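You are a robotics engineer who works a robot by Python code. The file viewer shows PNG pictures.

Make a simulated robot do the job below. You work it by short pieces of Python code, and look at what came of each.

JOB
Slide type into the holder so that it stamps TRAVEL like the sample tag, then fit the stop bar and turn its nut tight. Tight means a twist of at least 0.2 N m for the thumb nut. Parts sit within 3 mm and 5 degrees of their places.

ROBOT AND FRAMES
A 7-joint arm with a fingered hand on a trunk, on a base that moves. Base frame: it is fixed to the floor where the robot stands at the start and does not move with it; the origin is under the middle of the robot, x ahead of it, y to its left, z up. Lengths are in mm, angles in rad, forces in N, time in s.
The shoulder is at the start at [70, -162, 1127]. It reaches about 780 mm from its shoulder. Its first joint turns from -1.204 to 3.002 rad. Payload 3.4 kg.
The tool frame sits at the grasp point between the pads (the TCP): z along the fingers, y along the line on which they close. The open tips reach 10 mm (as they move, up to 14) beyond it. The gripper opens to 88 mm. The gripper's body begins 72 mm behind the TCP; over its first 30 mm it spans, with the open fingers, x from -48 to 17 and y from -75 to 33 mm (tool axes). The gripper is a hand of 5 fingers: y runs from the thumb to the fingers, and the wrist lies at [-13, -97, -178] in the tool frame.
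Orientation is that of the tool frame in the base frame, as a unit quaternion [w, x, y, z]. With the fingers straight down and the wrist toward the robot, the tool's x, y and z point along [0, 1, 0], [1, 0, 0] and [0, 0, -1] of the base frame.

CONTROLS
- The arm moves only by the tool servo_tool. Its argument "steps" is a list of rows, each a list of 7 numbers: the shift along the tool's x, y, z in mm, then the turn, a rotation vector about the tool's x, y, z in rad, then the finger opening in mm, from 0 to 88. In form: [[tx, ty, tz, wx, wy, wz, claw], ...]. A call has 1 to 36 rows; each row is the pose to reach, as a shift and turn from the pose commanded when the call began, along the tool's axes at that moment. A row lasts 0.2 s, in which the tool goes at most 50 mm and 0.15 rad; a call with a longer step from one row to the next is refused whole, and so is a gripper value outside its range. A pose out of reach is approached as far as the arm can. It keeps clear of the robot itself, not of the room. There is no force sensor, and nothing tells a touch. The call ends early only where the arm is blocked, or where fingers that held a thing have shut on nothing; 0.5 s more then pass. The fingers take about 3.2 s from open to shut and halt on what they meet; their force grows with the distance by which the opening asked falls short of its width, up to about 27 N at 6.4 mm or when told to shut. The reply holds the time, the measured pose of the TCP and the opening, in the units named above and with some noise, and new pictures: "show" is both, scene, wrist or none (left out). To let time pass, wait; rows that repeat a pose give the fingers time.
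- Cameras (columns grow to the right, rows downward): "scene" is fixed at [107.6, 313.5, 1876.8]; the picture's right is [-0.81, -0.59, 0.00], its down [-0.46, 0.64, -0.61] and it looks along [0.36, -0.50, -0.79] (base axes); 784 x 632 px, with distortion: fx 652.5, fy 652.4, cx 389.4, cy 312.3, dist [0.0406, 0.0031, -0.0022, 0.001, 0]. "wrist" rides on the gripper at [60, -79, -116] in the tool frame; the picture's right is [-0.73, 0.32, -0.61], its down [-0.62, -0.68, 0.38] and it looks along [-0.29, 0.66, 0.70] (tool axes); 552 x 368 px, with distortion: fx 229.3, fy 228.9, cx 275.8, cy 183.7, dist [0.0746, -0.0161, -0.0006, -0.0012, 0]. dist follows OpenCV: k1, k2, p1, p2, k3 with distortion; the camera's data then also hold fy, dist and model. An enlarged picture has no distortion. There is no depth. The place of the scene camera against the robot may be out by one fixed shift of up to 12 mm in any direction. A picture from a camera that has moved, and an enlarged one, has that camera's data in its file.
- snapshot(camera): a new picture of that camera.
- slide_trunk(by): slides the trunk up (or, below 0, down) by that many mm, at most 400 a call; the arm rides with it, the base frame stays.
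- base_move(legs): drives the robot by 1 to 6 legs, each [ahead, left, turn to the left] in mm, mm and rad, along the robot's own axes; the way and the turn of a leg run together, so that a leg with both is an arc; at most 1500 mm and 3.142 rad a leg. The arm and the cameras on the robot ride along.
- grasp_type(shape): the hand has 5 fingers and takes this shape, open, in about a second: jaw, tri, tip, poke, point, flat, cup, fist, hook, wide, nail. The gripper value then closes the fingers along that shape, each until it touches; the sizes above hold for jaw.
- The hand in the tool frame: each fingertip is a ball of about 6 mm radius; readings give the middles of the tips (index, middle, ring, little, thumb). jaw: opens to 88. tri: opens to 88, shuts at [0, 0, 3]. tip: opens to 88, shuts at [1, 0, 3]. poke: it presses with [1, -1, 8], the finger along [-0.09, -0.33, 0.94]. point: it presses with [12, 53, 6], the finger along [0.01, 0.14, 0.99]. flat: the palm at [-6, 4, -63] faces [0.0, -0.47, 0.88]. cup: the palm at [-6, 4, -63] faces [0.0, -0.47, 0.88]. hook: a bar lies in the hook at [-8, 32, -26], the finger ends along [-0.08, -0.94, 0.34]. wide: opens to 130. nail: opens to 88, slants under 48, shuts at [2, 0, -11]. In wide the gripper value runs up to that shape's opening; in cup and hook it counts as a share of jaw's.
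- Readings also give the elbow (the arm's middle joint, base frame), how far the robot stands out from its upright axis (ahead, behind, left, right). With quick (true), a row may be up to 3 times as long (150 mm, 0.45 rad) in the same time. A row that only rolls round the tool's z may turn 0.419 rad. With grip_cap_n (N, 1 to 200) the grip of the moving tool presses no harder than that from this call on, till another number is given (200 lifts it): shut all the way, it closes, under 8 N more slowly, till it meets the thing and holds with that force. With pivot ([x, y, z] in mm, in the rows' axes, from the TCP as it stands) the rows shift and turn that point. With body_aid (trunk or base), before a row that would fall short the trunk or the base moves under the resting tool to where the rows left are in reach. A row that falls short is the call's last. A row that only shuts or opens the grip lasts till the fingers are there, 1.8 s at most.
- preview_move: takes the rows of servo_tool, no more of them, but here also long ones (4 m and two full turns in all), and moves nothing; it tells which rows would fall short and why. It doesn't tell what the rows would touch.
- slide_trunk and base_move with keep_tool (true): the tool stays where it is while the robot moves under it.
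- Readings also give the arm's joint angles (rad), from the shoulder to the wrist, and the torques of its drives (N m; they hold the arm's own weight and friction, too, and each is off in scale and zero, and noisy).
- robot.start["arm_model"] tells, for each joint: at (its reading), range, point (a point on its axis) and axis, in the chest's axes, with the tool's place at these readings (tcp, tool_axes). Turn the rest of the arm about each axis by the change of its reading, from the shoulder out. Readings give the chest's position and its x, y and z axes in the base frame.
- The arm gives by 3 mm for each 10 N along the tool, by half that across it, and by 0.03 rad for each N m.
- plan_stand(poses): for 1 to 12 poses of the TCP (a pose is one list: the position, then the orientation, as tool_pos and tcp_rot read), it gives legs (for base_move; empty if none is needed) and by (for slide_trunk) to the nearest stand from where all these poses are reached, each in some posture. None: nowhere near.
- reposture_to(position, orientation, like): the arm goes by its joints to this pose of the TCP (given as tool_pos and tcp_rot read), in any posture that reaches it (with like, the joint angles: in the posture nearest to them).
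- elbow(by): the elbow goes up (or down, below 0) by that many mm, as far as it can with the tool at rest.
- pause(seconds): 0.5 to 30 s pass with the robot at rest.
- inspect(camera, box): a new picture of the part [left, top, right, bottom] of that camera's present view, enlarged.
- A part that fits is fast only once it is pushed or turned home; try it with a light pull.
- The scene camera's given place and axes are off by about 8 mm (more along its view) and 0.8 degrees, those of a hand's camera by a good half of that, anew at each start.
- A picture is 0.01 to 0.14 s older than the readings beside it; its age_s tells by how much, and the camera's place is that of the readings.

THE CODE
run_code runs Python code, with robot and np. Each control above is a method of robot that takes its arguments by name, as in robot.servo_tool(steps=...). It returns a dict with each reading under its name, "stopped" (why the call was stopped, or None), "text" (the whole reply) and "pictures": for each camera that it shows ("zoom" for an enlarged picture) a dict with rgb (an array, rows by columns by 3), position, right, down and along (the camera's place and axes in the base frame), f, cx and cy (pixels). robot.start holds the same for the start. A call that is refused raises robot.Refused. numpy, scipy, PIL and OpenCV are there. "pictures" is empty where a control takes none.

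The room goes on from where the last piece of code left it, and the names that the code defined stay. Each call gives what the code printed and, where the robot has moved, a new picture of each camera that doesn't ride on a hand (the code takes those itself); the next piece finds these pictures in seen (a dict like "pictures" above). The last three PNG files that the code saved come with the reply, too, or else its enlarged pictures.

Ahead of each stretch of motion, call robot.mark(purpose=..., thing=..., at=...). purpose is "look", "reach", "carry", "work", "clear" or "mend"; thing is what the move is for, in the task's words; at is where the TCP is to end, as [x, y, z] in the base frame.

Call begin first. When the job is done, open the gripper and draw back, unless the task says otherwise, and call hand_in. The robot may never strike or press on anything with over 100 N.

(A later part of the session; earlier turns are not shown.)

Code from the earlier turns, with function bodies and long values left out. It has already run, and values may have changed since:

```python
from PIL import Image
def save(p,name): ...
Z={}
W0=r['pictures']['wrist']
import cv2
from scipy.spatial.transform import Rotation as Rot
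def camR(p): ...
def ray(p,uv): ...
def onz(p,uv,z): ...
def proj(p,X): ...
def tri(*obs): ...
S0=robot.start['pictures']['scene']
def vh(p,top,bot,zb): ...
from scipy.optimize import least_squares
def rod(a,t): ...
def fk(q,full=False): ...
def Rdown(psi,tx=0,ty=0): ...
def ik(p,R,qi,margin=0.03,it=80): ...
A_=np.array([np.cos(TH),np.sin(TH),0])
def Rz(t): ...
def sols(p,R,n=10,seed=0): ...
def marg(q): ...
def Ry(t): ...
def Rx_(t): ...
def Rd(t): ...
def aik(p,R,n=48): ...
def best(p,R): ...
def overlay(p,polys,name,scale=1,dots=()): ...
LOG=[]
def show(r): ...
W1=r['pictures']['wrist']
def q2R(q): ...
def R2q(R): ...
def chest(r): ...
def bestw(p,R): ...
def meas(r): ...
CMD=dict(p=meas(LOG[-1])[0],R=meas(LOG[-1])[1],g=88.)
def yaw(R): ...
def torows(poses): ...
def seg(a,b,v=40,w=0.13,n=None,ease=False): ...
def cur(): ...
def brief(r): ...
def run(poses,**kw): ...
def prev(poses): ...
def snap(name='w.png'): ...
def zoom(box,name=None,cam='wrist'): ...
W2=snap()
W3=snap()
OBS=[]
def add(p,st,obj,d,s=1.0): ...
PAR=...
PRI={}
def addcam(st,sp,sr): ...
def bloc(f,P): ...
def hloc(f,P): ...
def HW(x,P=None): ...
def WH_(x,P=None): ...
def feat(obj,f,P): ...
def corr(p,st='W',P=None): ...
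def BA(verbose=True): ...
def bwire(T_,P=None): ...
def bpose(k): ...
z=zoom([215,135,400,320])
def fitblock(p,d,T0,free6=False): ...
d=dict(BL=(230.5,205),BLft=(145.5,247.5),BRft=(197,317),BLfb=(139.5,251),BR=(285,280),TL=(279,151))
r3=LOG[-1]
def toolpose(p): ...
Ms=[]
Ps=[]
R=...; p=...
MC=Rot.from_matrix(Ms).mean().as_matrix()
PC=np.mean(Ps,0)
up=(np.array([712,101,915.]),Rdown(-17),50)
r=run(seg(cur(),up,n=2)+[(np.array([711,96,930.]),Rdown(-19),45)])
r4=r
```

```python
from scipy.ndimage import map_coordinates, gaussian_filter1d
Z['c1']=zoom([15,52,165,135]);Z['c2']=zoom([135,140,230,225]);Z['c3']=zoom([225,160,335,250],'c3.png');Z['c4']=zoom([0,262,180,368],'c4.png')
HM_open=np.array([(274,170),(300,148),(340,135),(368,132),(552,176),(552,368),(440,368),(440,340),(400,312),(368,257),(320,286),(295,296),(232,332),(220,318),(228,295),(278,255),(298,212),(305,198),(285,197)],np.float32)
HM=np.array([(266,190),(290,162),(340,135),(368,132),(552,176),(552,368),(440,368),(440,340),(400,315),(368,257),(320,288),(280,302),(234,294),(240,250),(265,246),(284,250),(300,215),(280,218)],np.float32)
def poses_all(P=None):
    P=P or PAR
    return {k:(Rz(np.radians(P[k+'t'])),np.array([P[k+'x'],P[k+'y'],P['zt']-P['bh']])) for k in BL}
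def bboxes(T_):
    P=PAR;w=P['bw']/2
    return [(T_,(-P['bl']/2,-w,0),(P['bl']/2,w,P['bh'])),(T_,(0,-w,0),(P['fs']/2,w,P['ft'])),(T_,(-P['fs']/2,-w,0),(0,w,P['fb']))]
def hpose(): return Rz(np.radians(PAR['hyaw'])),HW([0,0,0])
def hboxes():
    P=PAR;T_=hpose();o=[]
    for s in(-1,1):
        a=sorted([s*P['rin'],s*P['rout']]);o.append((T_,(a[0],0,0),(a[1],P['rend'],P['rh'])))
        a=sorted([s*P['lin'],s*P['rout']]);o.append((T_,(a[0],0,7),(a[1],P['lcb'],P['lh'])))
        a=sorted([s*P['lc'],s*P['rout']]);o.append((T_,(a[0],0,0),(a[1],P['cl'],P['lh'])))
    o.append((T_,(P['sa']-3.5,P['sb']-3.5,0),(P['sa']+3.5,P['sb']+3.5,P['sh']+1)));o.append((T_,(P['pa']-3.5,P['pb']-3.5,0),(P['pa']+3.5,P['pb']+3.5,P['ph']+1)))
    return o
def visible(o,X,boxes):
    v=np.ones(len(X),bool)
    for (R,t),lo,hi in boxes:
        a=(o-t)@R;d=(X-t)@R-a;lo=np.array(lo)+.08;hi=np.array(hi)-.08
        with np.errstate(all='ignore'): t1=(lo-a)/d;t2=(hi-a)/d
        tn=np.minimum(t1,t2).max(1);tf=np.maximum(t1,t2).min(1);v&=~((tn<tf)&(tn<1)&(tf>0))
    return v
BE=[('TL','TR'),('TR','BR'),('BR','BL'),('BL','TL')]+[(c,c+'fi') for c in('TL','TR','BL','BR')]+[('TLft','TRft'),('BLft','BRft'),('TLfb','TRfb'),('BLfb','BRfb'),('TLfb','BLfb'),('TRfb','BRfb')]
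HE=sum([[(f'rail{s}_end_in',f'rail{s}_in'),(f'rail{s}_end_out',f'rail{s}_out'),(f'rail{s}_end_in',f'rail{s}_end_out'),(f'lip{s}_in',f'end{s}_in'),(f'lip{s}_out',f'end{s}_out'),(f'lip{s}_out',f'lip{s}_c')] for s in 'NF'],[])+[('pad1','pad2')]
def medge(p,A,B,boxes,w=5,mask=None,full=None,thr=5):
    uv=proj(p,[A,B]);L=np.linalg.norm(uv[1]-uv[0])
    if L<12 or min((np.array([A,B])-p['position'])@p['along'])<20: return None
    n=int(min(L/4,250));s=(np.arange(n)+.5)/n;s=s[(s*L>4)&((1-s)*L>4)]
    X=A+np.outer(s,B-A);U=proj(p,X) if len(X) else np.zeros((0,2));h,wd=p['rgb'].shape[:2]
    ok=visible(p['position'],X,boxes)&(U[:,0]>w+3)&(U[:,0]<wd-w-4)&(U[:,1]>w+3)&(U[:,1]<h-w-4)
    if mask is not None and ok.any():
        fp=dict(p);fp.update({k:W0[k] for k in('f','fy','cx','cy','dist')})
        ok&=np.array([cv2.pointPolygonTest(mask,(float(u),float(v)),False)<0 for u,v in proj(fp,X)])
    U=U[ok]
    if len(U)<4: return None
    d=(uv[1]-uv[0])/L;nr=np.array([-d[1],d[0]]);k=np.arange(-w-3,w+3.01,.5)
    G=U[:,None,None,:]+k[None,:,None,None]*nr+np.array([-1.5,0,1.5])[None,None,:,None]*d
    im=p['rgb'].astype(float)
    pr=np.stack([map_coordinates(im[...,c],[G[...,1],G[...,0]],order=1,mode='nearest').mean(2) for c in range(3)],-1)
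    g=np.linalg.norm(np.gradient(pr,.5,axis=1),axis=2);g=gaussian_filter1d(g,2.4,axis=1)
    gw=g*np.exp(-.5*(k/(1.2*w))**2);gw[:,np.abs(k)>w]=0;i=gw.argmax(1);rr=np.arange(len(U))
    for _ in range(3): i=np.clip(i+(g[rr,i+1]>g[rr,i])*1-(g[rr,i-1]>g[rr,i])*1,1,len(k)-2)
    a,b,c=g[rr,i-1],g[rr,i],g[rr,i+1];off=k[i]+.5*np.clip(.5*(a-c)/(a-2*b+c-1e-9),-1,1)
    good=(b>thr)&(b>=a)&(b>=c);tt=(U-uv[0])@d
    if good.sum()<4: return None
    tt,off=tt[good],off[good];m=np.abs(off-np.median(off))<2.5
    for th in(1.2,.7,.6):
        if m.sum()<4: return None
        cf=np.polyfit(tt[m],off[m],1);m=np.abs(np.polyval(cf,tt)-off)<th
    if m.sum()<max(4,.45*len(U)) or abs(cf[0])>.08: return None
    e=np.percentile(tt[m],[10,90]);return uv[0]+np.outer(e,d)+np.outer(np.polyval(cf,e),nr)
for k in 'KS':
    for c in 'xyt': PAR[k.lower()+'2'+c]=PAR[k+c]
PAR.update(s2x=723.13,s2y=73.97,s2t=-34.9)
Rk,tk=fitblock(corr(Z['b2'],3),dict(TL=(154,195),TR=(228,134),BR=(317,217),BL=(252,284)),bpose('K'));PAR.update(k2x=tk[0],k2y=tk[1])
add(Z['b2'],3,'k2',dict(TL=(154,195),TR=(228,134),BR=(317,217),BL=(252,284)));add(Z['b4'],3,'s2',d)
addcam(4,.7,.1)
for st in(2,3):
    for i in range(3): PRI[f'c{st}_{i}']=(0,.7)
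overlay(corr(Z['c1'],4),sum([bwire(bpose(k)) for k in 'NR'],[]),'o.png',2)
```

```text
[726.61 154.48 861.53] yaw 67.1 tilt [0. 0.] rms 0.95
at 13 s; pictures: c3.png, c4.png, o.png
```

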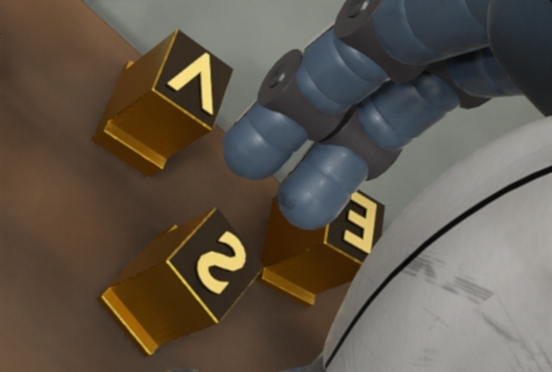

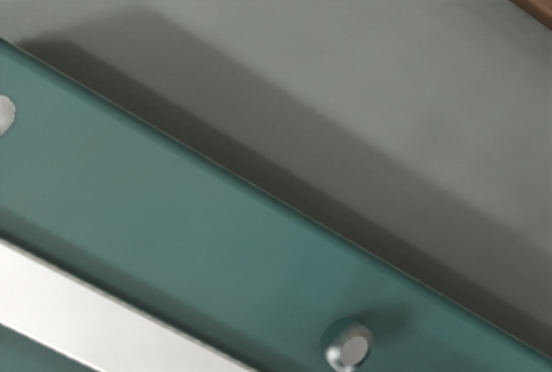

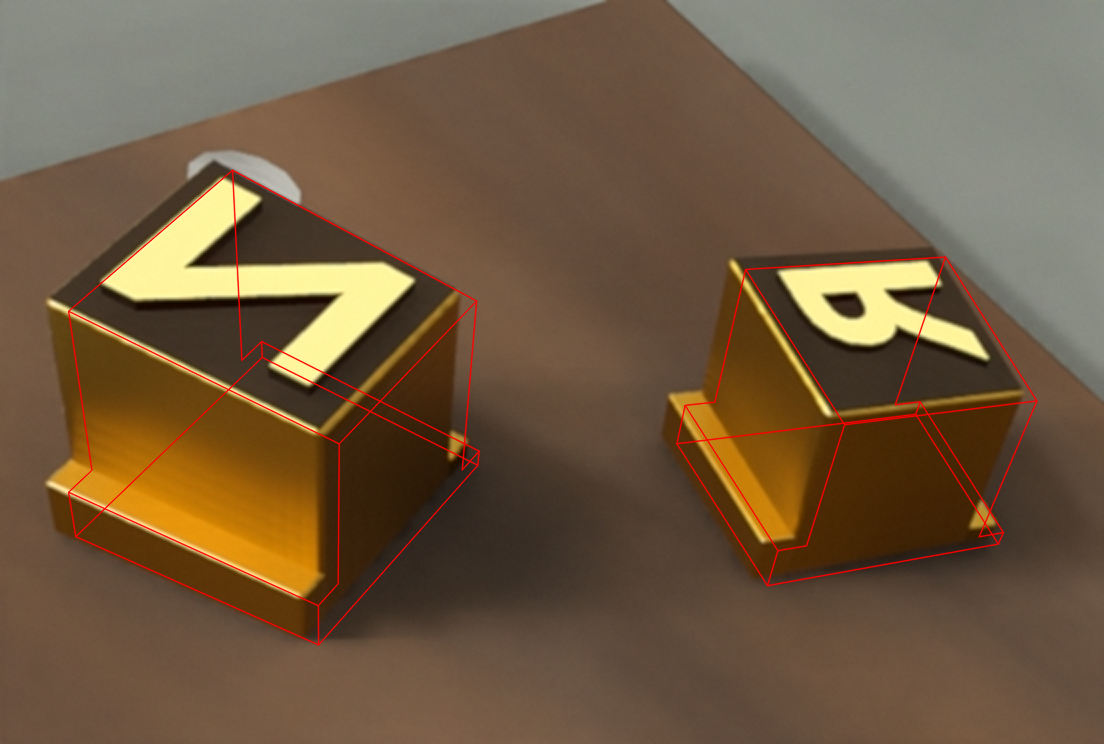

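```python
add(Z['c1'],4,'N',dict(TR=(23.5,150),TL=(160,216.5),BL=(229,145.5),BR=(107,79.5)))
add(Z['c1'],4,'R',dict(TR=(365,129),TL=(415,208),BL=(511,196),BR=(465,123)))
add(Z['c3'],4,'V',dict(TR=(152,90),TL=(212,129),BL=(233,67),BR=(178,30)))
add(Z['c3'],4,'s2',dict(BL=(168,261),BR=(218,323),TR=(263,266),TL=(217,208)))
add(Z['c3'],4,'E',dict(BL=(325,244)))
add(Z['c4'],4,'H',dict(pin=(354,351)))
TIPOBS=[(Z['b4'],r3['fingertips'][0],(208,90)),(Z['b4'],r3['fingertips'][1],(266,130)),(Z['c3'],r4['fingertips'][0],(253,149)),(Z['c3'],r4['fingertips'][1],(308,199))]
PC=np.array([59.3,-78.2,-116.4])
EOBS=[]
def collect(p,st,objs,mask=None,w=5,allb=None):
    q=corr(p,st);boxes=sum([bboxes(bpose(k)) for k in (allb or [o for o in objs if o!='H'])],[])+hboxes();out=[]
    for o in objs:
        for a,b in (HE if o=='H' else BE):
            m=medge(q,feat(o,a,PAR),feat(o,b,PAR),boxes,w,mask)
            if m is not None: out.append((p,st,o,a,b,m))
    return out
def lineres(o,M,p,A,B,m):
    n=M@np.cross(A-o,B-o);n=n/np.hypot(n[0],n[1])
    return (m[:,0]-p['cx'])*n[0]+(m[:,1]-p['cy'])*n[1]+p['f']*n[2]
def BA(verbose=True,free=None):
    keys=list(PAR) if free is None else free
    pics={};fe={}
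    for o in OBS+EOBS: pics.setdefault(id(o[0]),(len(pics),o[0],o[1]))
    def fi(o,f): return fe.setdefault((o,f),len(fe))
    oi=np.array([(pics[id(o[0])][0],fi(o[2],o[3])) for o in OBS]);ouv=np.array([o[4] for o in OBS]);osg=np.array([o[5] for o in OBS])*1.5
    ei=np.array([(pics[id(o[0])][0],fi(o[2],o[3]),fi(o[2],o[4])) for o in EOBS]).reshape(-1,3).astype(int);em=np.array([o[5] for o in EOBS]).reshape(-1,2,2)
    F=np.array([v[1]['f'] for v in pics.values()]);CC=np.array([(v[1]['cx'],v[1]['cy']) for v in pics.values()])
    Rn=np.array([camR(v[1]) for v in pics.values()]);On=np.array([v[1]['position'] for v in pics.values()])
    def res(x):
        P=dict(PAR);P.update(zip(keys,x));dW=np.array([P[f'cW_{i}'] for i in range(6)])
        D=np.array([[P[f'c{v[2]}_{i}'] for i in range(6)]+(dW if v[2]!='S' else 0*dW) for v in pics.values()])
        O=On+np.einsum('nij,nj->ni',Rn,D[:,:3]);R=Rn@Rot.from_rotvec(np.radians(D[:,3:])).as_matrix()
        X=np.array([feat(o,f,P) for o,f in fe])
        c=np.einsum('ni,nij->nj',X[oi[:,1]]-O[oi[:,0]],R[oi[:,0]]);r1=(F[oi[:,0],None]*c[:,:2]/c[:,2:]+CC[oi[:,0]]-ouv)/osg[:,None]
        j=ei[:,0];n=np.einsum('ni,nij->nj',np.cross(X[ei[:,1]]-O[j],X[ei[:,2]]-O[j]),R[j]);n/=np.hypot(n[:,0],n[:,1])[:,None]
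        r2=np.einsum('nki,ni->nk',em-CC[j][:,None],n[:,:2])+(F[j]*n[:,2])[:,None]
        r3_=[];Rm=MC@Rot.from_rotvec(np.radians(dW[3:])).as_matrix()
        for p,ft,uv in TIPOBS:
            c=(np.array(ft)-PC-MC@dW[:3])@Rm;r3_+=list((c[:2]-c[2]*(np.array(uv)-[p['cx'],p['cy']])/p['f'])/1.2)
        return np.r_[r1.ravel(),r2.ravel()/.8,r3_,[(P[k]-m)/s for k,(m,s) in PRI.items()]]
    nd=2*len(OBS)+2*len(EOBS)
    def rob(x):
        r=res(x);d=r[:nd];r[:nd]=np.sign(d)*1.5*np.sqrt(np.log1p((d/1.5)**2));return r
    s=least_squares(rob,np.array([PAR[k] for k in keys],float),x_scale='jac',max_nfev=40)
    PAR.update(zip(keys,s.x));sd=np.sqrt(np.diag(np.linalg.pinv(s.jac.T@s.jac)));r=res(s.x)
    print('pts med',np.median(np.abs(r[:2*len(OBS)])),'edges',len(EOBS),np.percentile(np.abs(r[2*len(OBS):nd]),[50,90]) if EOBS else '','tips',r[nd:nd+2*len(TIPOBS)]*1.2)
    if verbose: print(', '.join(f'{k}={PAR[k]:.2f}±{d:.2f}' for k,d in zip(keys,sd) if d>0))
BA(False)
B1=list('TEAVLSKRN');B2=list('TEAVLRN')+['s2','k2']
JOBS=[(Z[n],'S',B1,None) for n in('t1','t2','t3')]+[(Z[n],'S',['H'],None) for n in('h2','h3','h4')]+[(Z['wh2'],0,['H'],None),(Z['wh'],0,['H'],HM_open),(Z['a1'],2,['H'],HM_open),(Z['a2'],2,B1,HM_open),(Z['a3'],2,B1,HM_open)]+[(Z[n],3,B2,HM) for n in('b1','b2','b3','b4')]+[(Z[n],4,B2,HM) for n in('c1','c2','c3')]+[(Z['c4'],4,['H'],HM)]
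for it in range(2):
    EOBS[:]=sum([collect(*j,w=5-it) for j in JOBS],[]);BA(it==1)
```

```text
code25:46: RuntimeWarning: invalid value encountered in sqrt
  PAR.update(zip(keys,s.x));sd=np.sqrt(np.diag(np.linalg.pinv(s.jac.T@s.jac)));r=res(s.x)
pts med 0.3175455644401003 edges 0  tips [-0.17 -0.16 -0.03 -0.65 -0.25  0.26  0.59 -0.01]
pts med 0.48687916978921447 edges 335 [0.4  1.38] tips [-0.24 -0.18 -0.09 -0.67 -0.3   0.23  0.56 -0.03]
pts med 0.4996126016020084 edges 340 [0.37 1.29] tips [-0.23 -0.18 -0.09 -0.67 -0.29  0.23  0.56 -0.04]
zt=884.44±1.88, bh=27.01±0.13, bl=19.66±0.09, bw=17.56±0.08, fs=25.78±0.12, ft=6.57±0.07, fb=2.52±0.08, hx=562.08±1.39, hy=51.14±1.39, hyaw=-22.43±0.24, zf=860.91±1.98, rin=14.31±0.07, rout=22.06±0.10, rh=2.67±0.43, rend=182.64±0.78, cl=110.41±0.49, lh=11.83±0.43, lin=10.54±0.06, lc=11.99±0.25, lcb=106.00±0.53, sa=-33.98±0.88, sb=118.83±0.60, sh=24.06±1.47, pa=30.01±0.21, pb=118.83±0.56, ph=16.12±0.67, sca=50891030.10±0.00, scb2=-370309763.21±0.00, sch=1.00±0.50, pada=-43.09±0.19, padb1=126.56±0.57, padb2=110.89±0.53, Tx=701.75±1.43, Ty=-1.85±1.49, Tt=-42.23±0.32, Ex=757.38±1.50, Ey=30.11±1.48, Et=-7.96±0.34, Ax=707.15±1.43, Ay=62.36±1.37, At=-84.78±0.31, Vx=777.66±1.54, Vy=82.83±1.43, Vt=167.34±0.31, Lx=768.87±1.57, Ly=143.52±1.35, Lt=122.08±0.29, Sx=737.36±1.49, Sy=102.66±1.34, St=-34.05±0.33, Kx=736.16±1.54, Ky=156.07±1.30, Kt=67.33±0.36, Rx=806.98±1.73, Ry=202.60±1.40, Rt=137.39±0.29, Nx=778.45±1.74, Ny=239.52±1.36, Nt=175.95±0.27, cS_0=10.87±2.99, cS_1=5.91±2.29, cS_2=5.48±4.45, cS_3=-0.22±0.08, cS_4=0.62±0.16, cS_5=-0.50±0.19, cW_0=-0.96±0.65, cW_1=-1.19±0.74, cW_2=-3.05±2.36, cW_3=0.03±0.15, cW_4=0.22±0.11, cW_5=-0.08±0.17, c0_0=-0.19±1.55, c0_1=-0.06±1.58, c0_2=-0.82±1.81, c0_3=0.09±0.14, c0_4=-0.13±0.14, c0_5=0.10±0.09, c2_0=0.40±0.48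, c2_1=0.70±0.52, c2_2=0.66±0.43, c2_3=-0.06±0.07, c2_4=0.01±0.07, c2_5=-0.09±0.06, c3_0=-0.30±0.43, c3_1=-0.39±0.45, c3_2=-0.38±0.43, c3_3=0.01±0.07, c3_4=0.02±0.07, c3_5=-0.01±0.06, k2x=737.41±1.53, k2y=152.07±1.30, k2t=67.47±0.33, s2x=734.01±1.46, s2y=71.13±1.38, s2t=-34.13±0.40, c4_0=-0.11±0.45, c4_1=-0.13±0.48, c4_2=-0.35±0.41, c4_3=0.01±0.07, c4_4=0.02±0.07, c4_5=0.08±0.06
at 13 s; pictures: none, as the robot has not moved
```

```python
for k in('sca','scb1','scb2','sch'): PAR.pop(k);PRI.pop(k,None)
Sc=corr(S0,'S')
print('tray thick',vh(corr(Z['tray'],'S'),(93,553),(99,562),848),'holder thick',vh(corr(Z['h4'],'S'),(686,513),(696,547),848))
print([onz(Sc,uv,848)@A_ for uv in[(60,626),(450,408),(688,274)]],np.array([333.5,439.6,0])@A_)
hy=PAR['hyaw'];zg=880
ps_={k:(np.array([PAR[k+'x'],PAR[k+'y'],zg+15]),PAR[k+'t']-(180 if k in'RVL' else 0)) for k in'TEAVLR'}
ps_.update(bay0=(HW([0,140,45]),hy),end0=(HW([0,10,22]),hy),bay180=(HW([0,140,45]),hy+180),end180=(HW([0,27,22]),hy+180))
res=[]
for x in(333,300,270,240):
  for y in(400,440,480):
    for zc in(1293,1340,1380):
        c=np.array([x+7,y-10,zc]);ms=[best(p-c,Rdown(s))[0] for p,s in ps_.values()];res.append((round(min(ms),2),x,y,zc,np.array(ms)))
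print(list(ps_));print(res[3])
res.sort(key=lambda r:-r[0])
for r in res[:10]: print(r)
```

```text
tray thick 9.053583333616757 holder thick 12.592187623163
[np.float64(394.44250594829845), np.float64(397.4161611764549), np.float64(405.66942652806534)] 137.08950925042043
['T', 'E', 'A', 'V', 'L', 'R', 'bay0', 'end0', 'bay180', 'end180']
(np.float64(0.07), 333, 440, 1293, array([0.53, 0.8 , 0.13, 0.7 , 0.15, 0.19, 0.07, 0.28, 0.27, 0.3 ]))
(np.float64(0.26), 240, 400, 1380, array([0.62, 1.02, 0.26, 0.86, 0.35, 0.45, 0.3 , 0.57, 0.27, 0.27]))
(np.float64(0.24), 333, 480, 1380, array([0.77, 1.17, 0.26, 0.96, 0.32, 0.37, 0.42, 0.69, 0.35, 0.24]))
(np.float64(0.24), 300, 440, 1380, array([0.66, 1.08, 0.24, 0.88, 0.3 , 0.36, 0.37, 0.63, 0.33, 0.29]))
(np.float64(0.23), 300, 480, 1340, array([0.72, 1.08, 0.23, 0.9 , 0.31, 0.37, 0.3 , 0.58, 0.25, 0.24]))
(np.float64(0.23), 300, 480, 1380, array([0.78, 1.12, 0.29, 0.99, 0.36, 0.42, 0.41, 0.73, 0.28, 0.23]))
(np.float64(0.23), 270, 400, 1380, array([0.58, 0.99, 0.23, 0.81, 0.29, 0.37, 0.32, 0.59, 0.31, 0.31]))
(np.float64(0.23), 270, 440, 1380, array([0.69, 1.08, 0.27, 0.91, 0.33, 0.42, 0.34, 0.68, 0.29, 0.23]))
(np.float64(0.21), 333, 440, 1380, array([0.63, 1.06, 0.21, 0.84, 0.25, 0.31, 0.38, 0.59, 0.37, 0.35]))
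(np.float64(0.21), 240, 440, 1340, array([0.65, 1.  , 0.23, 0.88, 0.32, 0.41, 0.25, 0.58, 0.24, 0.21]))
(np.float64(0.2), 333, 480, 1340, array([0.7 , 1.07, 0.2 , 0.91, 0.26, 0.31, 0.27, 0.55, 0.29, 0.27]))
at 13 s; pictures: none, as the robot has not moved
```

```python
robot.mark(purpose='reach',thing='type T',at=[702,-2,880])
r=robot.slide_trunk(by=100,keep_tool=True);LOG.append(r);brief(r)
CMD['p'],CMD['R']=meas(r)
Pa=(np.array([PAR['Tx'],PAR['Ty'],903.]),Rdown(PAR['Tt']),33)
path=seg(cur(),Pa,n=5,ease=True);pv=prev(path)
if not pv['would fall short'] or str(pv['would fall short']).startswith('no'):
    r=run(path);print(r['fingertips']);W5=snap();r5=r
```

```text
t 15.3 stop None p [710.5  96.3 931.7] yaw -19.06 tilt [-0.32  0.05] dp [-0.5  0.3  1.7] open 43.7 q [ 0.96  1.24 -1.97  1.91 -0.02 -0.85  1.98] tq [ 4.75  6.95  3.66  1.34 -0.31 -0.22 -0.01]
every row is in reach
fingertips at the last pose, as now bent (base frame): [[727.0, -16.0, 900.0], [717.0, -26.0, 900.0], [682.0, -14.0, 949.0], [675.0, -20.0, 955.0], [680.0, 17.0, 900.0]]
Traceback (most recent call last):
  File "code27", line 7, in <module>
    if not pv['would fall short'] or str(pv['would fall short']).startswith('no'):
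           ~~^^^^^^^^^^^^^^^^^^^^
KeyError: 'would fall short'
at 15 s; pictures: scene
```

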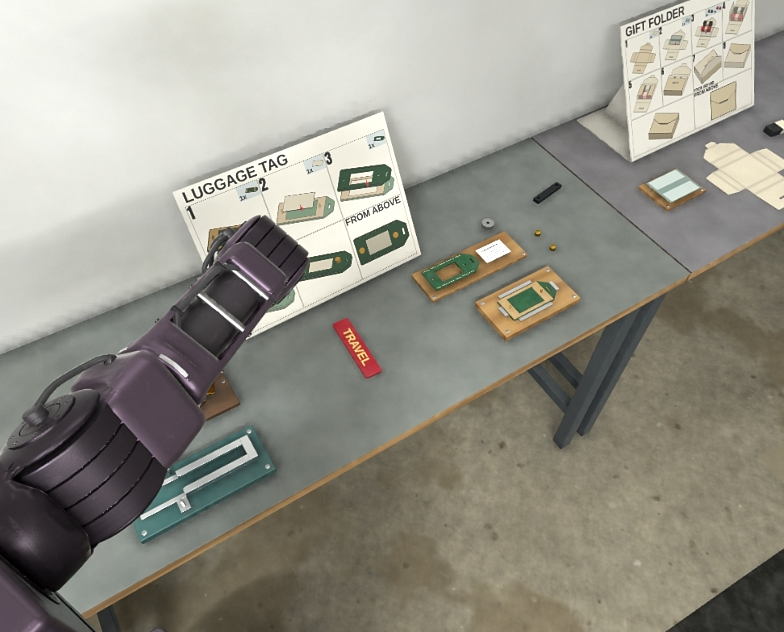

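```python
def go(path,**kw):
    pp=path if len(path)<=36 else path[::-1][::int(np.ceil(len(path)/36))][::-1]
    pv=robot.preview_move(steps=torows(pp))
    if 'would fall short' in pv: print(pv['text']);raise RuntimeError('short')
    return run(path,**kw)
r5=go(path);print(r5['fingertips']);W5=snap()
Z['d1']=zoom([195,175,335,300],'d1.png')
overlay(corr(W5),sum([bwire(bpose(k)) for k in B2],[]),'o.png',2)
```

```text
t 16.7 stop None p [700.9  -2.7 903.8] yaw -41.99 tilt [0.16 0.2 ] dp [-0.85 -0.85  0.8 ] open 30.5 q [ 0.9   1.25 -1.95  1.65  0.09 -0.79  2.23] tq [ 3.89  7.57  3.48  0.1  -0.44 -0.3   0.08]
[[6.8, 22.3, 3.3], [-7.0, 21.8, 2.6], [-21.2, -5.7, -47.5], [-31.0, -7.3, -52.6], [-0.1, -23.6, 3.4]]
at 17 s; pictures: scene, w.png, d1.png, o.png
```

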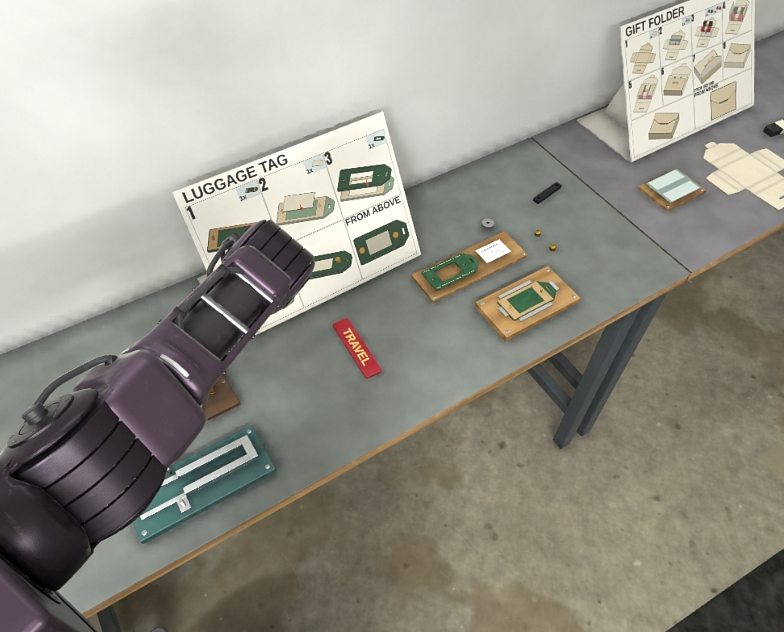

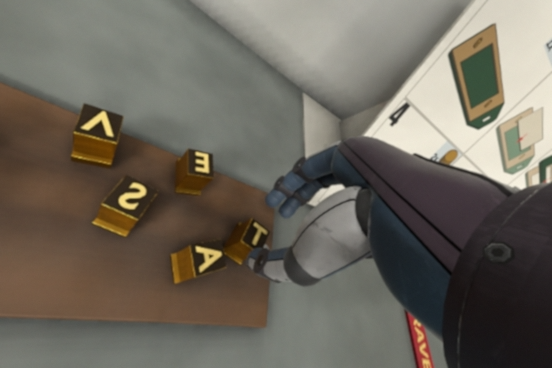

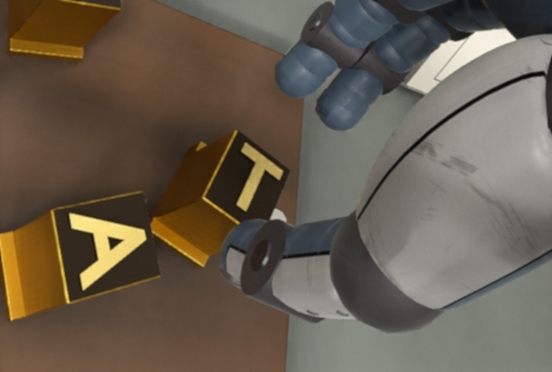

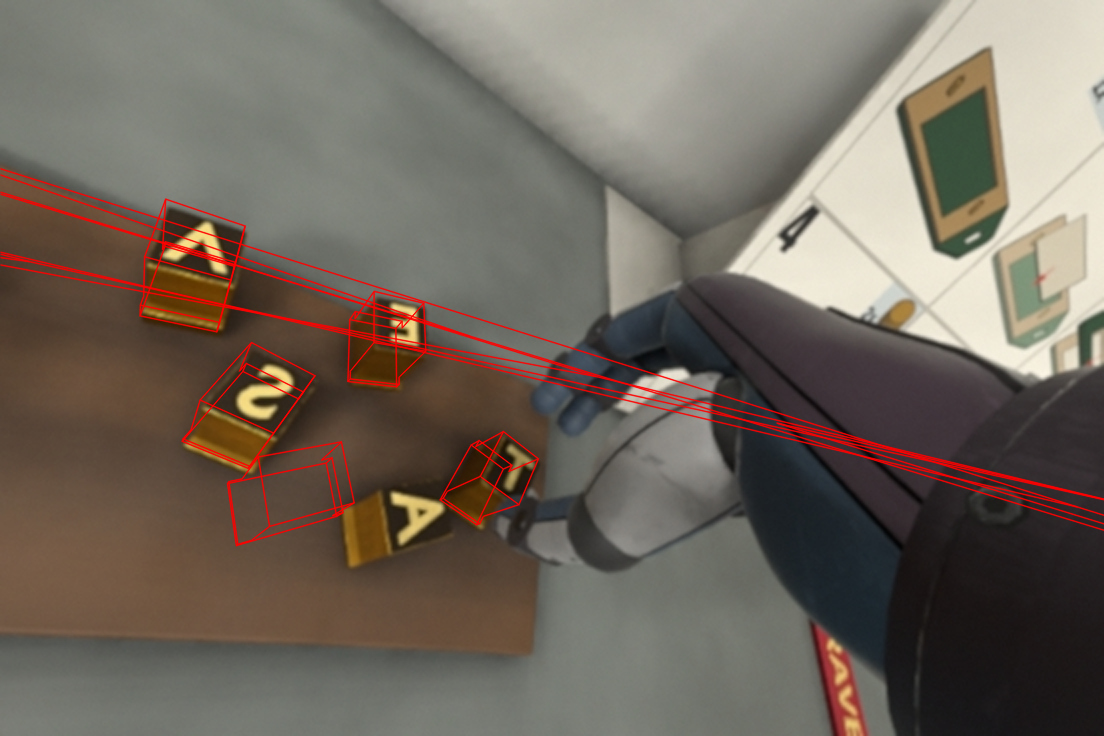

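```python
def overlay(p,polys,name,scale=1,dots=()):
    im=np.ascontiguousarray(np.asarray(p['rgb']).astype('uint8'))
    im=cv2.resize(im,None,fx=scale,fy=scale,interpolation=cv2.INTER_CUBIC) if scale!=1 else im.copy()
    def okk(P):
        c=(np.atleast_2d(P)-p['position'])@camR(p);return (c[:,2]>0.5*np.linalg.norm(c,axis=1)).all()
    for P in polys:
        if okk(P): cv2.polylines(im,[(((proj(p,P)+.5)*scale-.5)*16).astype(np.int32)],False,(255,0,0),1,cv2.LINE_AA,4)
    for P in dots:
        if okk(P): cv2.circle(im,tuple(int(x) for x in ((proj(p,P)[0]+.5)*scale-.5)*16),40,(255,0,255),1,cv2.LINE_AA,4)
    Image.fromarray(im).save(name)
Z['d2']=zoom([62,95,222,200]);Z['d3']=zoom([85,168,230,290],'d3.png')
addcam(5,.7,.1)
dA=dict(BL=(52,209),TL=(143,191),TR=(159,278),BR=(67,304))
add(Z['d1'],5,'T',dict(BL=(202,198),TL=(236,130),TR=(289,171)))
Ra,ta=fitblock(corr(Z['d1']),dA,bpose('A'));PAR.update(a2x=ta[0],a2y=ta[1],a2t=np.degrees(np.arctan2(Ra[1,0],Ra[0,0])))
add(Z['d1'],5,'a2',dA)
TIPOBS+=[(Z['d1'],r5['fingertips'][0],(296,78)),(Z['d1'],r5['fingertips'][1],(337,110))]
B3=list('TEVLRN')+['s2','k2','a2']
c5=[f'c5_{i}' for i in range(6)]+['a2x','a2y','a2t']
BA(False,c5)
E0=list(EOBS)
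for w in(8,5,4):
    EOBS[:]=E0+sum([collect(Z[n],5,B3,HM,w) for n in('d1','d2','d3')],[]);BA(w==4,c5 if w>4 else None)
overlay(corr(Z['d3'],5),sum([bwire(bpose(k)) for k in B3],[]),'o.png',2)
Rt,tt=bpose('T');print([ (feat('a2',f,PAR)-tt)@Rt for f in('TL','TR','TLft','TRft')])
```

```text
[692.61  34.51 857.43] yaw -88.8 tilt [0. 0.] rms 0.84
Traceback (most recent call last):
  File "code25", line 44, in rob
    r=res(x);d=r[:nd];r[:nd]=np.sign(d)*1.5*np.sqrt(np.log1p((d/1.5)**2));return r
  File "code25", line 34, in res
    X=np.array([feat(o,f,P) for o,f in fe])
                ~~~~^^^^^^^
  File "code20", line 55, in feat
    if obj=='H': return HW(hloc(f,P),P)
                           ~~~~^^^^^
  File "code20", line 48, in hloc
    'stud':(P['sa'],P['sb'],P['sh']),'pin':(P['pa'],P['pb'],P['ph']),'sL':(s*P['sca'],P['scb1'],P['sch']),'sR':(s*P['sca'],P['scb2'],P['sch']),
                                                                             ~^^^^^^^
KeyError: 'sca'
at 17 s; pictures: d3.png
```

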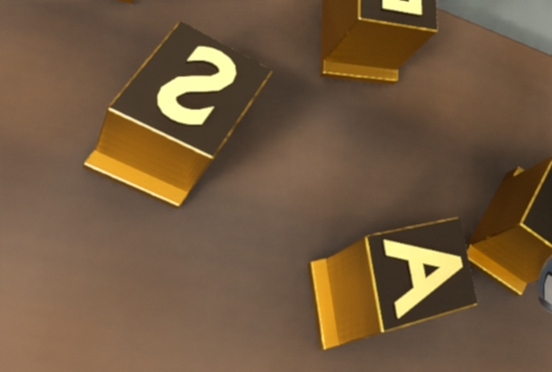

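```python
for k in('sca','scb1','scb2','sch'): PAR[k]=0.;PRI[k]=(0,1)
BA(False,c5)
E0=list(EOBS)
for w in(8,5,4):
    EOBS[:]=E0+sum([collect(Z[n],5,B3,HM,w) for n in('d1','d2','d3')],[]);BA(w==4,c5 if w>4 else None)
overlay(corr(Z['d1'],5),sum([bwire(bpose(k)) for k in B3],[]),'o.png',2)
Rt,tt=bpose('T');print([ (feat('a2',f,PAR)-tt)@Rt for f in('TL','TR','TLft','TRft')])
def mount():
    d=np.array([PAR[f'cW_{i}'] for i in range(6)]);return PC+MC@d[:3],MC@Rot.from_rotvec(np.radians(d[3:])).as_matrix()
def toolof(q):
    pc,mc=mount();R=camR(q)@mc.T;return q['position']-R@pc,R
p,R=toolof(corr(W5,5));print(p,yaw(R),(p-tt)@Rt)
```

```text
pts med 0.4946440572825723 edges 340 [0.37 1.29] tips [-0.23 -0.18 -0.09 -0.67 -0.29  0.23  0.56 -0.04  0.88 -1.21  1.09 -0.67]
pts med 0.5092975050236579 edges 413 [0.4  1.36] tips [-0.23 -0.18 -0.09 -0.67 -0.29  0.23  0.56 -0.04  0.88 -1.21  1.09 -0.67]
pts med 0.5005873141941113 edges 416 [0.4  1.36] tips [-0.23 -0.18 -0.09 -0.67 -0.29  0.23  0.56 -0.04  0.88 -1.21  1.09 -0.67]
pts med 0.49885639680633176 edges 416 [0.39 1.38] tips [-0.44  0.25 -0.46 -0.37 -0.44  0.57  0.27  0.15  0.76 -0.93  0.82 -0.52]
zt=886.45±1.58, bh=27.01±0.12, bl=19.63±0.08, bw=17.55±0.07, fs=25.76±0.11, ft=6.55±0.07, fb=2.44±0.08, hx=560.66±0.93, hy=52.48±1.05, hyaw=-22.53±0.22, zf=862.91±1.69, rin=14.31±0.07, rout=22.05±0.09, rh=2.67±0.43, rend=182.61±0.70, cl=110.39±0.44, lh=11.83±0.43, lin=10.54±0.06, lc=11.99±0.25, lcb=105.98±0.49, sa=-33.97±0.88, sb=118.81±0.56, sh=24.04±1.47, pa=30.00±0.20, pb=118.84±0.51, ph=16.10±0.67, pada=-43.08±0.17, padb1=126.54±0.52, padb2=110.87±0.49, Tx=700.21±0.94, Ty=-0.74±1.25, Tt=-42.14±0.29, Ex=755.90±1.06, Ey=31.11±1.30, Et=-7.98±0.29, Ax=705.71±1.00, Ay=63.44±1.15, At=-84.89±0.30, Vx=776.23±1.16, Vy=83.81±1.26, Vt=167.40±0.27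, Lx=767.55±1.25, Ly=144.50±1.19, Lt=121.95±0.28, Sx=735.99±1.12, Sy=103.68±1.15, St=-34.16±0.32, Kx=734.88±1.22, Ky=157.10±1.11, Kt=67.24±0.36, Rx=805.75±1.47, Ry=203.49±1.26, Rt=137.27±0.27, Nx=777.30±1.50, Ny=240.44±1.21, Nt=175.83±0.26, cS_0=10.26±2.66, cS_1=6.62±2.02, cS_2=2.63±3.81, cS_3=-0.22±0.07, cS_4=0.68±0.15, cS_5=-0.42±0.18, cW_0=-0.96±0.53, cW_1=-1.87±0.62, cW_2=-5.57±1.86, cW_3=-0.04±0.14, cW_4=0.28±0.11, cW_5=-0.01±0.16, c0_0=-0.64±1.53, c0_1=-0.41±1.49, c0_2=-0.94±1.77, c0_3=0.12±0.14, c0_4=-0.17±0.14, c0_5=0.09±0.09, c2_0=0.34±0.46, c2_1=0.61±0.51, c2_2=0.72±0.41, c2_3=-0.05±0.07, c2_4=-0.01±0.07, c2_5=-0.10±0.05, c3_0=-0.19±0.38, c3_1=0.02±0.38, c3_2=-0.43±0.36, c3_3=0.00±0.07, c3_4=0.01±0.07, c3_5=-0.02±0.05, k2x=736.12±1.21, k2y=153.12±1.12, k2t=67.35±0.32, s2x=732.58±1.06, s2y=72.23±1.18, s2t=-34.11±0.29, c4_0=0.01±0.39, c4_1=0.32±0.40, c4_2=-0.40±0.36, c4_3=0.00±0.07, c4_4=0.02±0.07, c4_5=0.06±0.06, c5_0=-0.30±0.49, c5_1=-0.71±0.54, c5_2=-0.10±0.45, c5_3=-0.01±0.07, c5_4=0.04±0.08, c5_5=0.04±0.06, a2x=693.30±0.95, a2y=36.04±1.17, a2t=-87.85±0.31, sca=0.00±1.00, scb1=0.00±1.00, scb2=0.00±1.00, sch=0.00±1.00
[array([-16.66,  21.74,  27.01]), array([-29.23,   9.49,  27.01]), array([-14.53,  19.55,   6.55]), array([-27.09,   7.3 ,   6.55])]
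[701.13  -3.05 903.25] -41.89674448325912 [ 2.24 -1.09 43.81]
at 17 s; pictures: o.png
```

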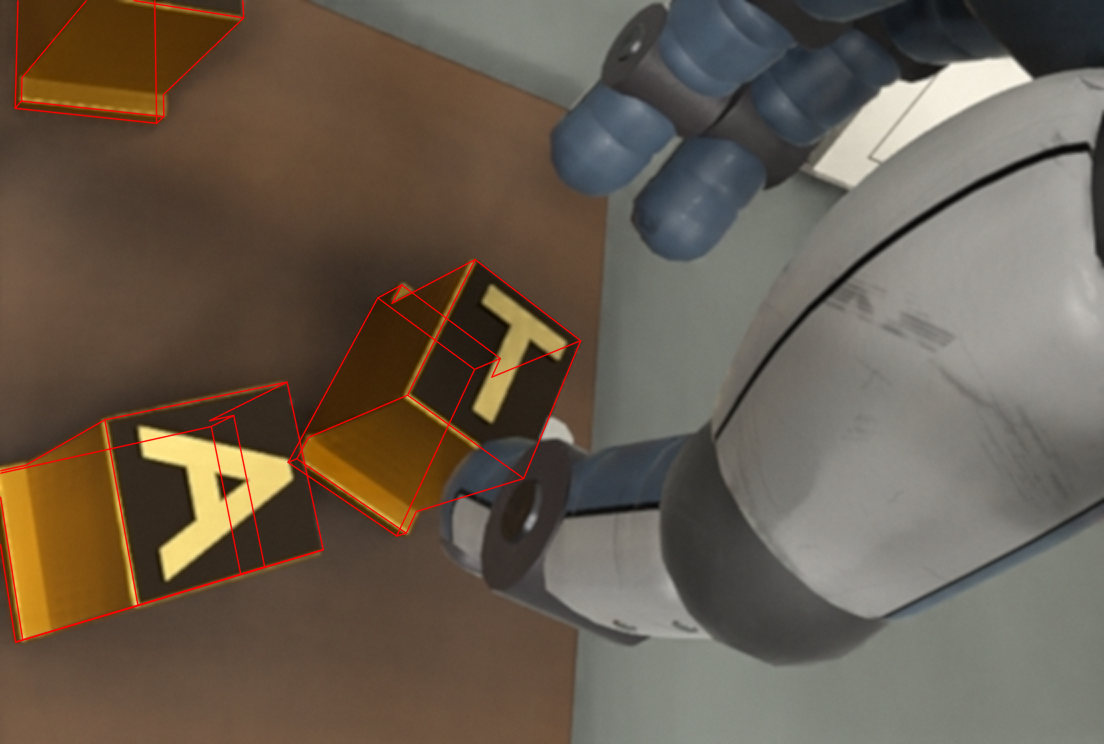

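```python
d=Rt@(np.array([0.3,0,24.5])-(p-tt)@Rt)
P_=(CMD['p']+d,CMD['R'],33)
mid=(CMD['p']+d*np.array([1,1,.35]),CMD['R'],33)
r6=go([mid]+seg(mid,P_,n=2));print(r6['fingertips'])
def fitpose(pics,edges,T0,boxfn,mask=HM,ws=(10,6,4),prior=(3,3,3,2,2,2),extra=(),pts=()):
    # rigid pose of a wire model (edges in its own frame); pics have their camera data
    R0b,t0=T0;x=np.zeros(6);cen=np.mean([np.add(a,b)/2 for a,b in edges],0)
    def mk(x):
        R=R0b@Rot.from_rotvec(np.radians(x[3:])).as_matrix();return R,t0+R0b@(x[:3]+cen)-R@cen
    for w in ws:
        R,t=mk(x);bx=boxfn((R,t))+list(extra);M=[]
        if w>0:
          for p in pics:
            for a,b in edges:
                m=medge(p,R@a+t,R@b+t,bx,w,mask)
                if m is not None: M.append((p,camR(p).T,a,b,m))
        def res(x,rob=True):
            R,t=mk(x);d=np.concatenate([lineres(p['position'],Mc,p,R@a+t,R@b+t,m) for p,Mc,a,b,m in M]+[proj(p,R@a+t)[0]-uv for p,a,uv in pts])
            if not rob: return d
            c=1.2 if w<=4 and w>0 else 3
            return np.r_[np.sign(d)*c*np.sqrt(np.log1p((d/c)**2)),x/np.array(prior)]
        s=least_squares(res,x,x_scale='jac');x=s.x
    e=np.abs(res(x,False));sd=np.sqrt(np.diag(np.linalg.inv(s.jac.T@s.jac)))
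    print('  fit n',len(M),'med %.2f p90 %.2f'%(np.median(e),np.percentile(e,90)),'x',x,'sd',sd);return mk(x)
def mul(A,B): return A[0]@B[0],A[0]@B[1]+A[1]
def inv(A): return A[0].T,-A[0].T@A[1]
def bedges(T_=(np.eye(3),np.zeros(3))): return [(T_[0]@bloc(a,PAR)+T_[1],T_[0]@bloc(b,PAR)+T_[1]) for a,b in BE]
def zoomon(X,pad=12,name=None,cam='wrist',W=None):
    W=W or (corr(snap(None)) if cam=='wrist' else corr(S0,'S'))
    uv=proj(W,X);lo=uv.min(0)-pad;hi=uv.max(0)+pad;sz=(552,368) if cam=='wrist' else (784,632)
    lo=np.clip(lo,0,sz);hi=np.clip(hi,0,sz)
    if (hi-lo).min()<20: return None
    return corr(zoom([*lo,*hi],name,cam),'W' if cam=='wrist' else 'S')
def infront(W,X,lim=.62):
    c=(np.array(X)-W['position'])@camR(W)
    if c[2]<lim*np.linalg.norm(c): return False
    u,v=proj(W,X)[0];return 5<u<547 and 5<v<363
TRAY=list(B3)
def traylook(k,show=True):
    # returns the tool pose in block k's frame
    W=corr(snap(None));vis=[b for b in TRAY if infront(W,bpose(b)[1]+[0,0,14]) and (b==k or cv2.pointPolygonTest(HM,tuple(map(float,proj(W,bpose(b)[1]+[0,0,14])[0])),False)<0)]
    pics={b:zoomon(np.vstack(bwire(bpose(b))),W=W) for b in vis};print(vis)
    G=fitpose(list(pics.values()),sum([bedges(bpose(b)) for b in vis],[]),(np.eye(3),np.zeros(3)),lambda T_:sum([bboxes(mul(T_,bpose(b))) for b in TRAY],[]),ws=(14,7,4),prior=(2,2,2,.3,.3,.5))
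    Tb=fitpose([pics[k]],bedges(),mul(G,bpose(k)),bboxes,ws=(5,4),prior=(2,2,.1,.1,.1,2),extra=sum([bboxes(mul(G,bpose(b))) for b in TRAY if b!=k],[]))
    p,R=toolof(W);X=mul(inv(Tb),(R,p));print('tool in',k,X[1],'yaw %.2f'%yaw(X[0]),'tilt',np.degrees(X[0][:2,2]))
    if show: overlay(pics[k],bwire(Tb),'o.png')
    return X,Tb
X,Tb=traylook('T');z=zoom([225,180,335,290],'z.png')
```

```text
t 17.7 stop None p [701.5  -0.2 883.9] yaw -41.99 tilt [0.16 0.2 ] dp [ 0.45 -0.45  0.21] open 30.6 q [ 0.84  1.2  -1.93  1.58  0.05 -0.78  2.28] tq [ 4.24  7.82  3.27  0.21 -0.31 -0.33  0.03]
[[6.8, 22.3, 3.3], [-7.0, 21.8, 2.6], [-21.2, -5.7, -47.5], [-31.0, -7.3, -52.6], [-0.1, -23.6, 3.4]]
['T', 'E', 'V', 's2', 'a2']
  fit n 64 med 0.55 p90 1.51 x [ 2.09  0.74  0.65  0.13 -0.04  0.15] sd [0.03 0.03 0.06 0.07 0.07 0.04]
  fit n 7 med 0.54 p90 1.01 x [ 0.01 -0.06  0.01  0.02  0.    0.48] sd [0.1  0.08 0.1  0.1  0.1  0.34]
tool in T [ 0.03  1.02 24.23] yaw -0.20 tilt [0.06 0.04]
at 18 s; pictures: scene, o.png, z.png
```

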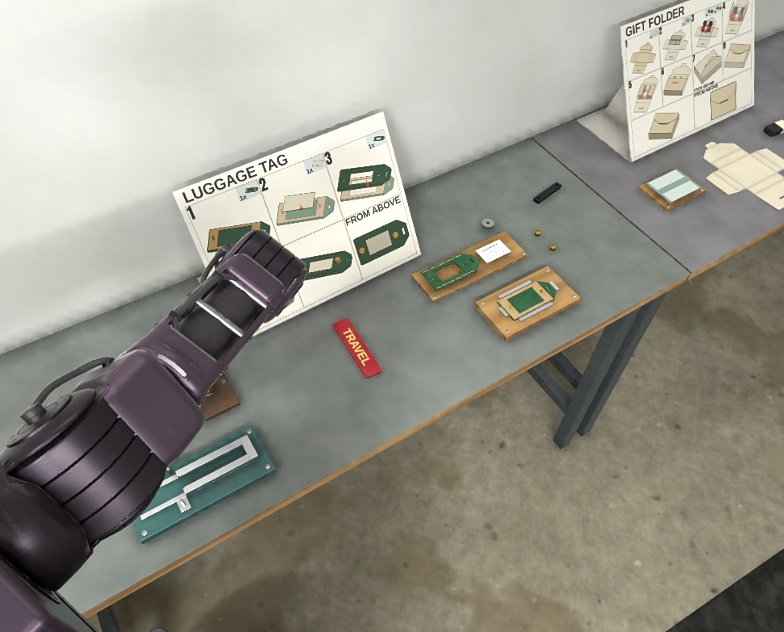

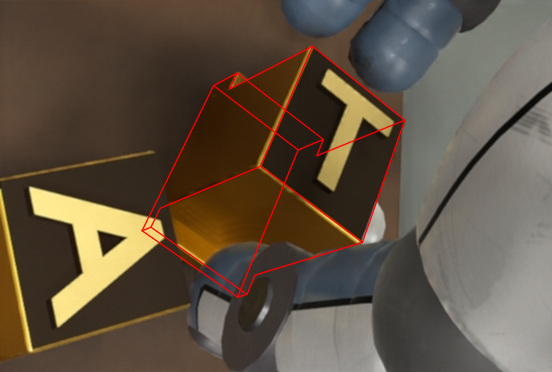

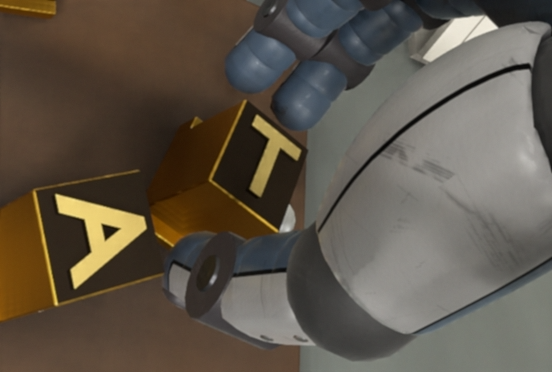

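```python
pc=CMD['p']+Rt@np.array([0.3,-0.8,0])
r=go([(pc,CMD['R'],28),(pc,CMD['R'],0)],grip_cap_n=16);print(r['fingertips'])
X,Tb=traylook('T');z=zoom([225,180,335,290],'z.png')
```

```text
t 19.5 stop None p [701.1  -0.7 884. ] yaw -41.99 tilt [0.06 0.15] dp [ 0.37 -0.16  0.31] open 14.3 q [ 0.84  1.2  -1.93  1.58  0.05 -0.78  2.28] tq [ 4.4   8.3   3.19  0.32 -0.32 -0.28  0.01]
[[7.9, 11.8, 3.1], [-7.4, 13.0, 2.5], [-20.8, -5.9, -51.3], [-29.8, -6.8, -56.1], [-0.1, -15.2, 1.8]]
['T', 'E', 'V', 's2', 'a2']
  fit n 60 med 0.67 p90 2.25 x [ 2.07  0.65  0.61  0.1  -0.03  0.11] sd [0.03 0.03 0.07 0.09 0.08 0.04]
  fit n 4 med 0.46 p90 0.73 x [-0.07 -0.96  0.02  0.01  0.    3.5 ] sd [0.23 0.1  0.1  0.1  0.1  0.47]
tool in T [ 0.26  1.29 24.4 ] yaw -3.19 tilt [0.08 0.06]
at 19 s; pictures: scene, o.png, z.png
```

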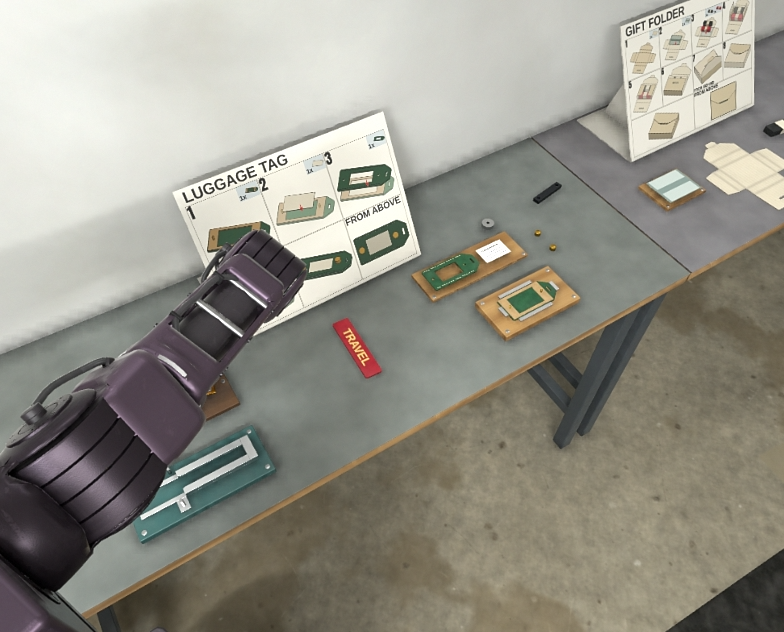

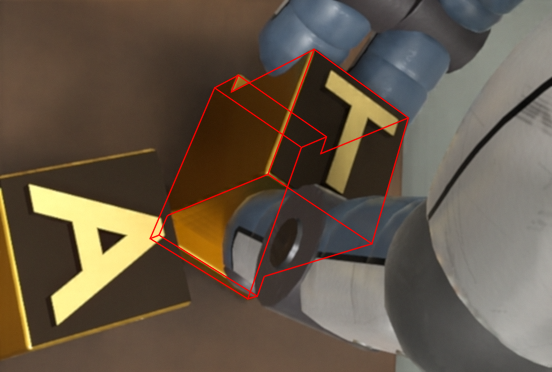

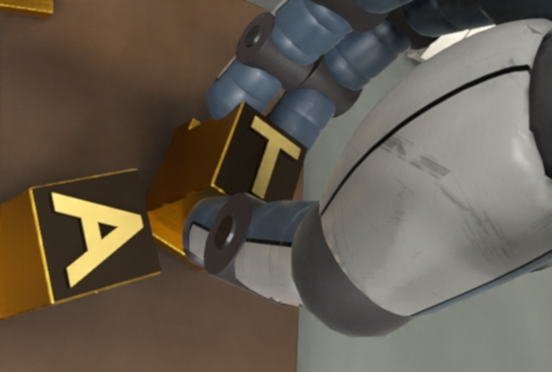

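```python
def tofull(z,uvs):
    fp=dict(z);fp.update({k:W0[k] for k in('f','fy','cx','cy','dist')})
    return proj(fp,[ray(z,uv)[0]+150*ray(z,uv)[1] for uv in uvs])
inner=tofull(z,[(290,290),(215,283),(182,258),(178,225),(192,194),(235,188),(312,198),(345,140),(312,146),(250,96),(212,118),(203,95),(238,35)])
HMc=np.array([(310,152),(340,135),(368,132),(552,176),(552,368),(440,368),(440,340),(400,315),(368,257),(320,285)]+list(map(tuple,inner)),np.float32)
def bez(ps,n):
    ps=np.array(ps,float);from scipy.special import comb
    t=np.linspace(0,1,400);k=len(ps)-1;C=sum(comb(k,i)*np.outer(t**i*(1-t)**(k-i),ps[i]) for i in range(k+1));return C
def arc(p1,yaw1,g1,zh,v=38,w=17,R1=None,gstart=0,yaw0=None,rad=14):
    # up, across (turning about the vertical on the way) and down, with rounded corners
    p0,Ra,g0=cur();p1=np.array(p1,float);y0=yaw(Ra) if yaw0 is None else yaw0
    if yaw0 is None and y0<-120: y0+=360
    h=p1[:2]-p0[:2];D=np.linalg.norm(h);u=np.r_[h/D,0];a=np.r_[p0[:2],zh];b=np.r_[p1[:2],zh];rr=min(rad,D/2)
    pts=np.vstack([p0,bez([a-[0,0,min(rad,zh-p0[2])],a,a+u*rr],0)[::40],bez([b-u*rr,b,b-[0,0,min(rad,zh-p1[2])]],0)[::40],p1])
    hs=(pts-p0)@u/D;ya=y0+(yaw1-y0)*hs
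    cost=np.sqrt((np.diff(pts[:,:2],axis=0)**2).sum(1)/v**2+np.diff(pts[:,2])**2/14**2+np.diff(ya)**2/w**2);S=np.r_[0,np.cumsum(cost+1e-9)]
    n=int(np.ceil(S[-1]*1.05))+1;s=np.arange(1,n+1)/n;s=(.7*s+.3*(3*s**2-2*s**3))*S[-1]
    Rend=Rdown(yaw1) if R1 is None else R1;dv=Rot.from_matrix((Rz(np.radians(yaw1-y0))@Ra).T@Rend).as_rotvec();out=[]
    for t in s:
        f=np.interp(t,S,hs)
        out.append((np.array([np.interp(t,S,pts[:,i]) for i in range(3)]),Rz(np.radians((yaw1-y0)*f))@Ra@Rot.from_rotvec(dv*f).as_matrix(),g1 if f>=gstart else g0))
    return out
XH=inv(X)   # block in tool
tgt=HW([0,135,24.4+8])
robot.mark(purpose='carry',thing='type T',at=[float(v) for v in HW([0,135,24])])
path=arc(tgt,PAR['hyaw']-3.2,0,924,w=7);print(len(path))
r=go(path);print(r['fingertips']);W6=snap()
def hwire(T_=None):
    T_=T_ or hpose();return [np.array([T_[0]@hloc(f,PAR)+T_[1] for f in e]) for e in HE]
overlay(corr(W6),hwire(),'o.png',2)
Z['e0']=zoom([135,455,215,535],'z.png','scene')
```

```text
12
t 22.5 stop None p [612.3 177.1 895. ] yaw -25.83 tilt [ 0.41 -0.01] dp [-0.09 -0.08 -0.31] open 13.9 q [ 0.7   1.06 -2.03  2.08 -0.25 -1.32  2.3 ] tq [ 3.79  7.31  2.21  2.47 -0.5  -0.25  0.02]
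[[7.9, 11.8, 3.1], [-7.4, 13.0, 2.5], [-21.0, -3.0, -55.8], [-31.0, -4.8, -60.4], [-0.1, -15.2, 1.8]]
at 22 s; pictures: scene, w.png, o.png, z.png
```

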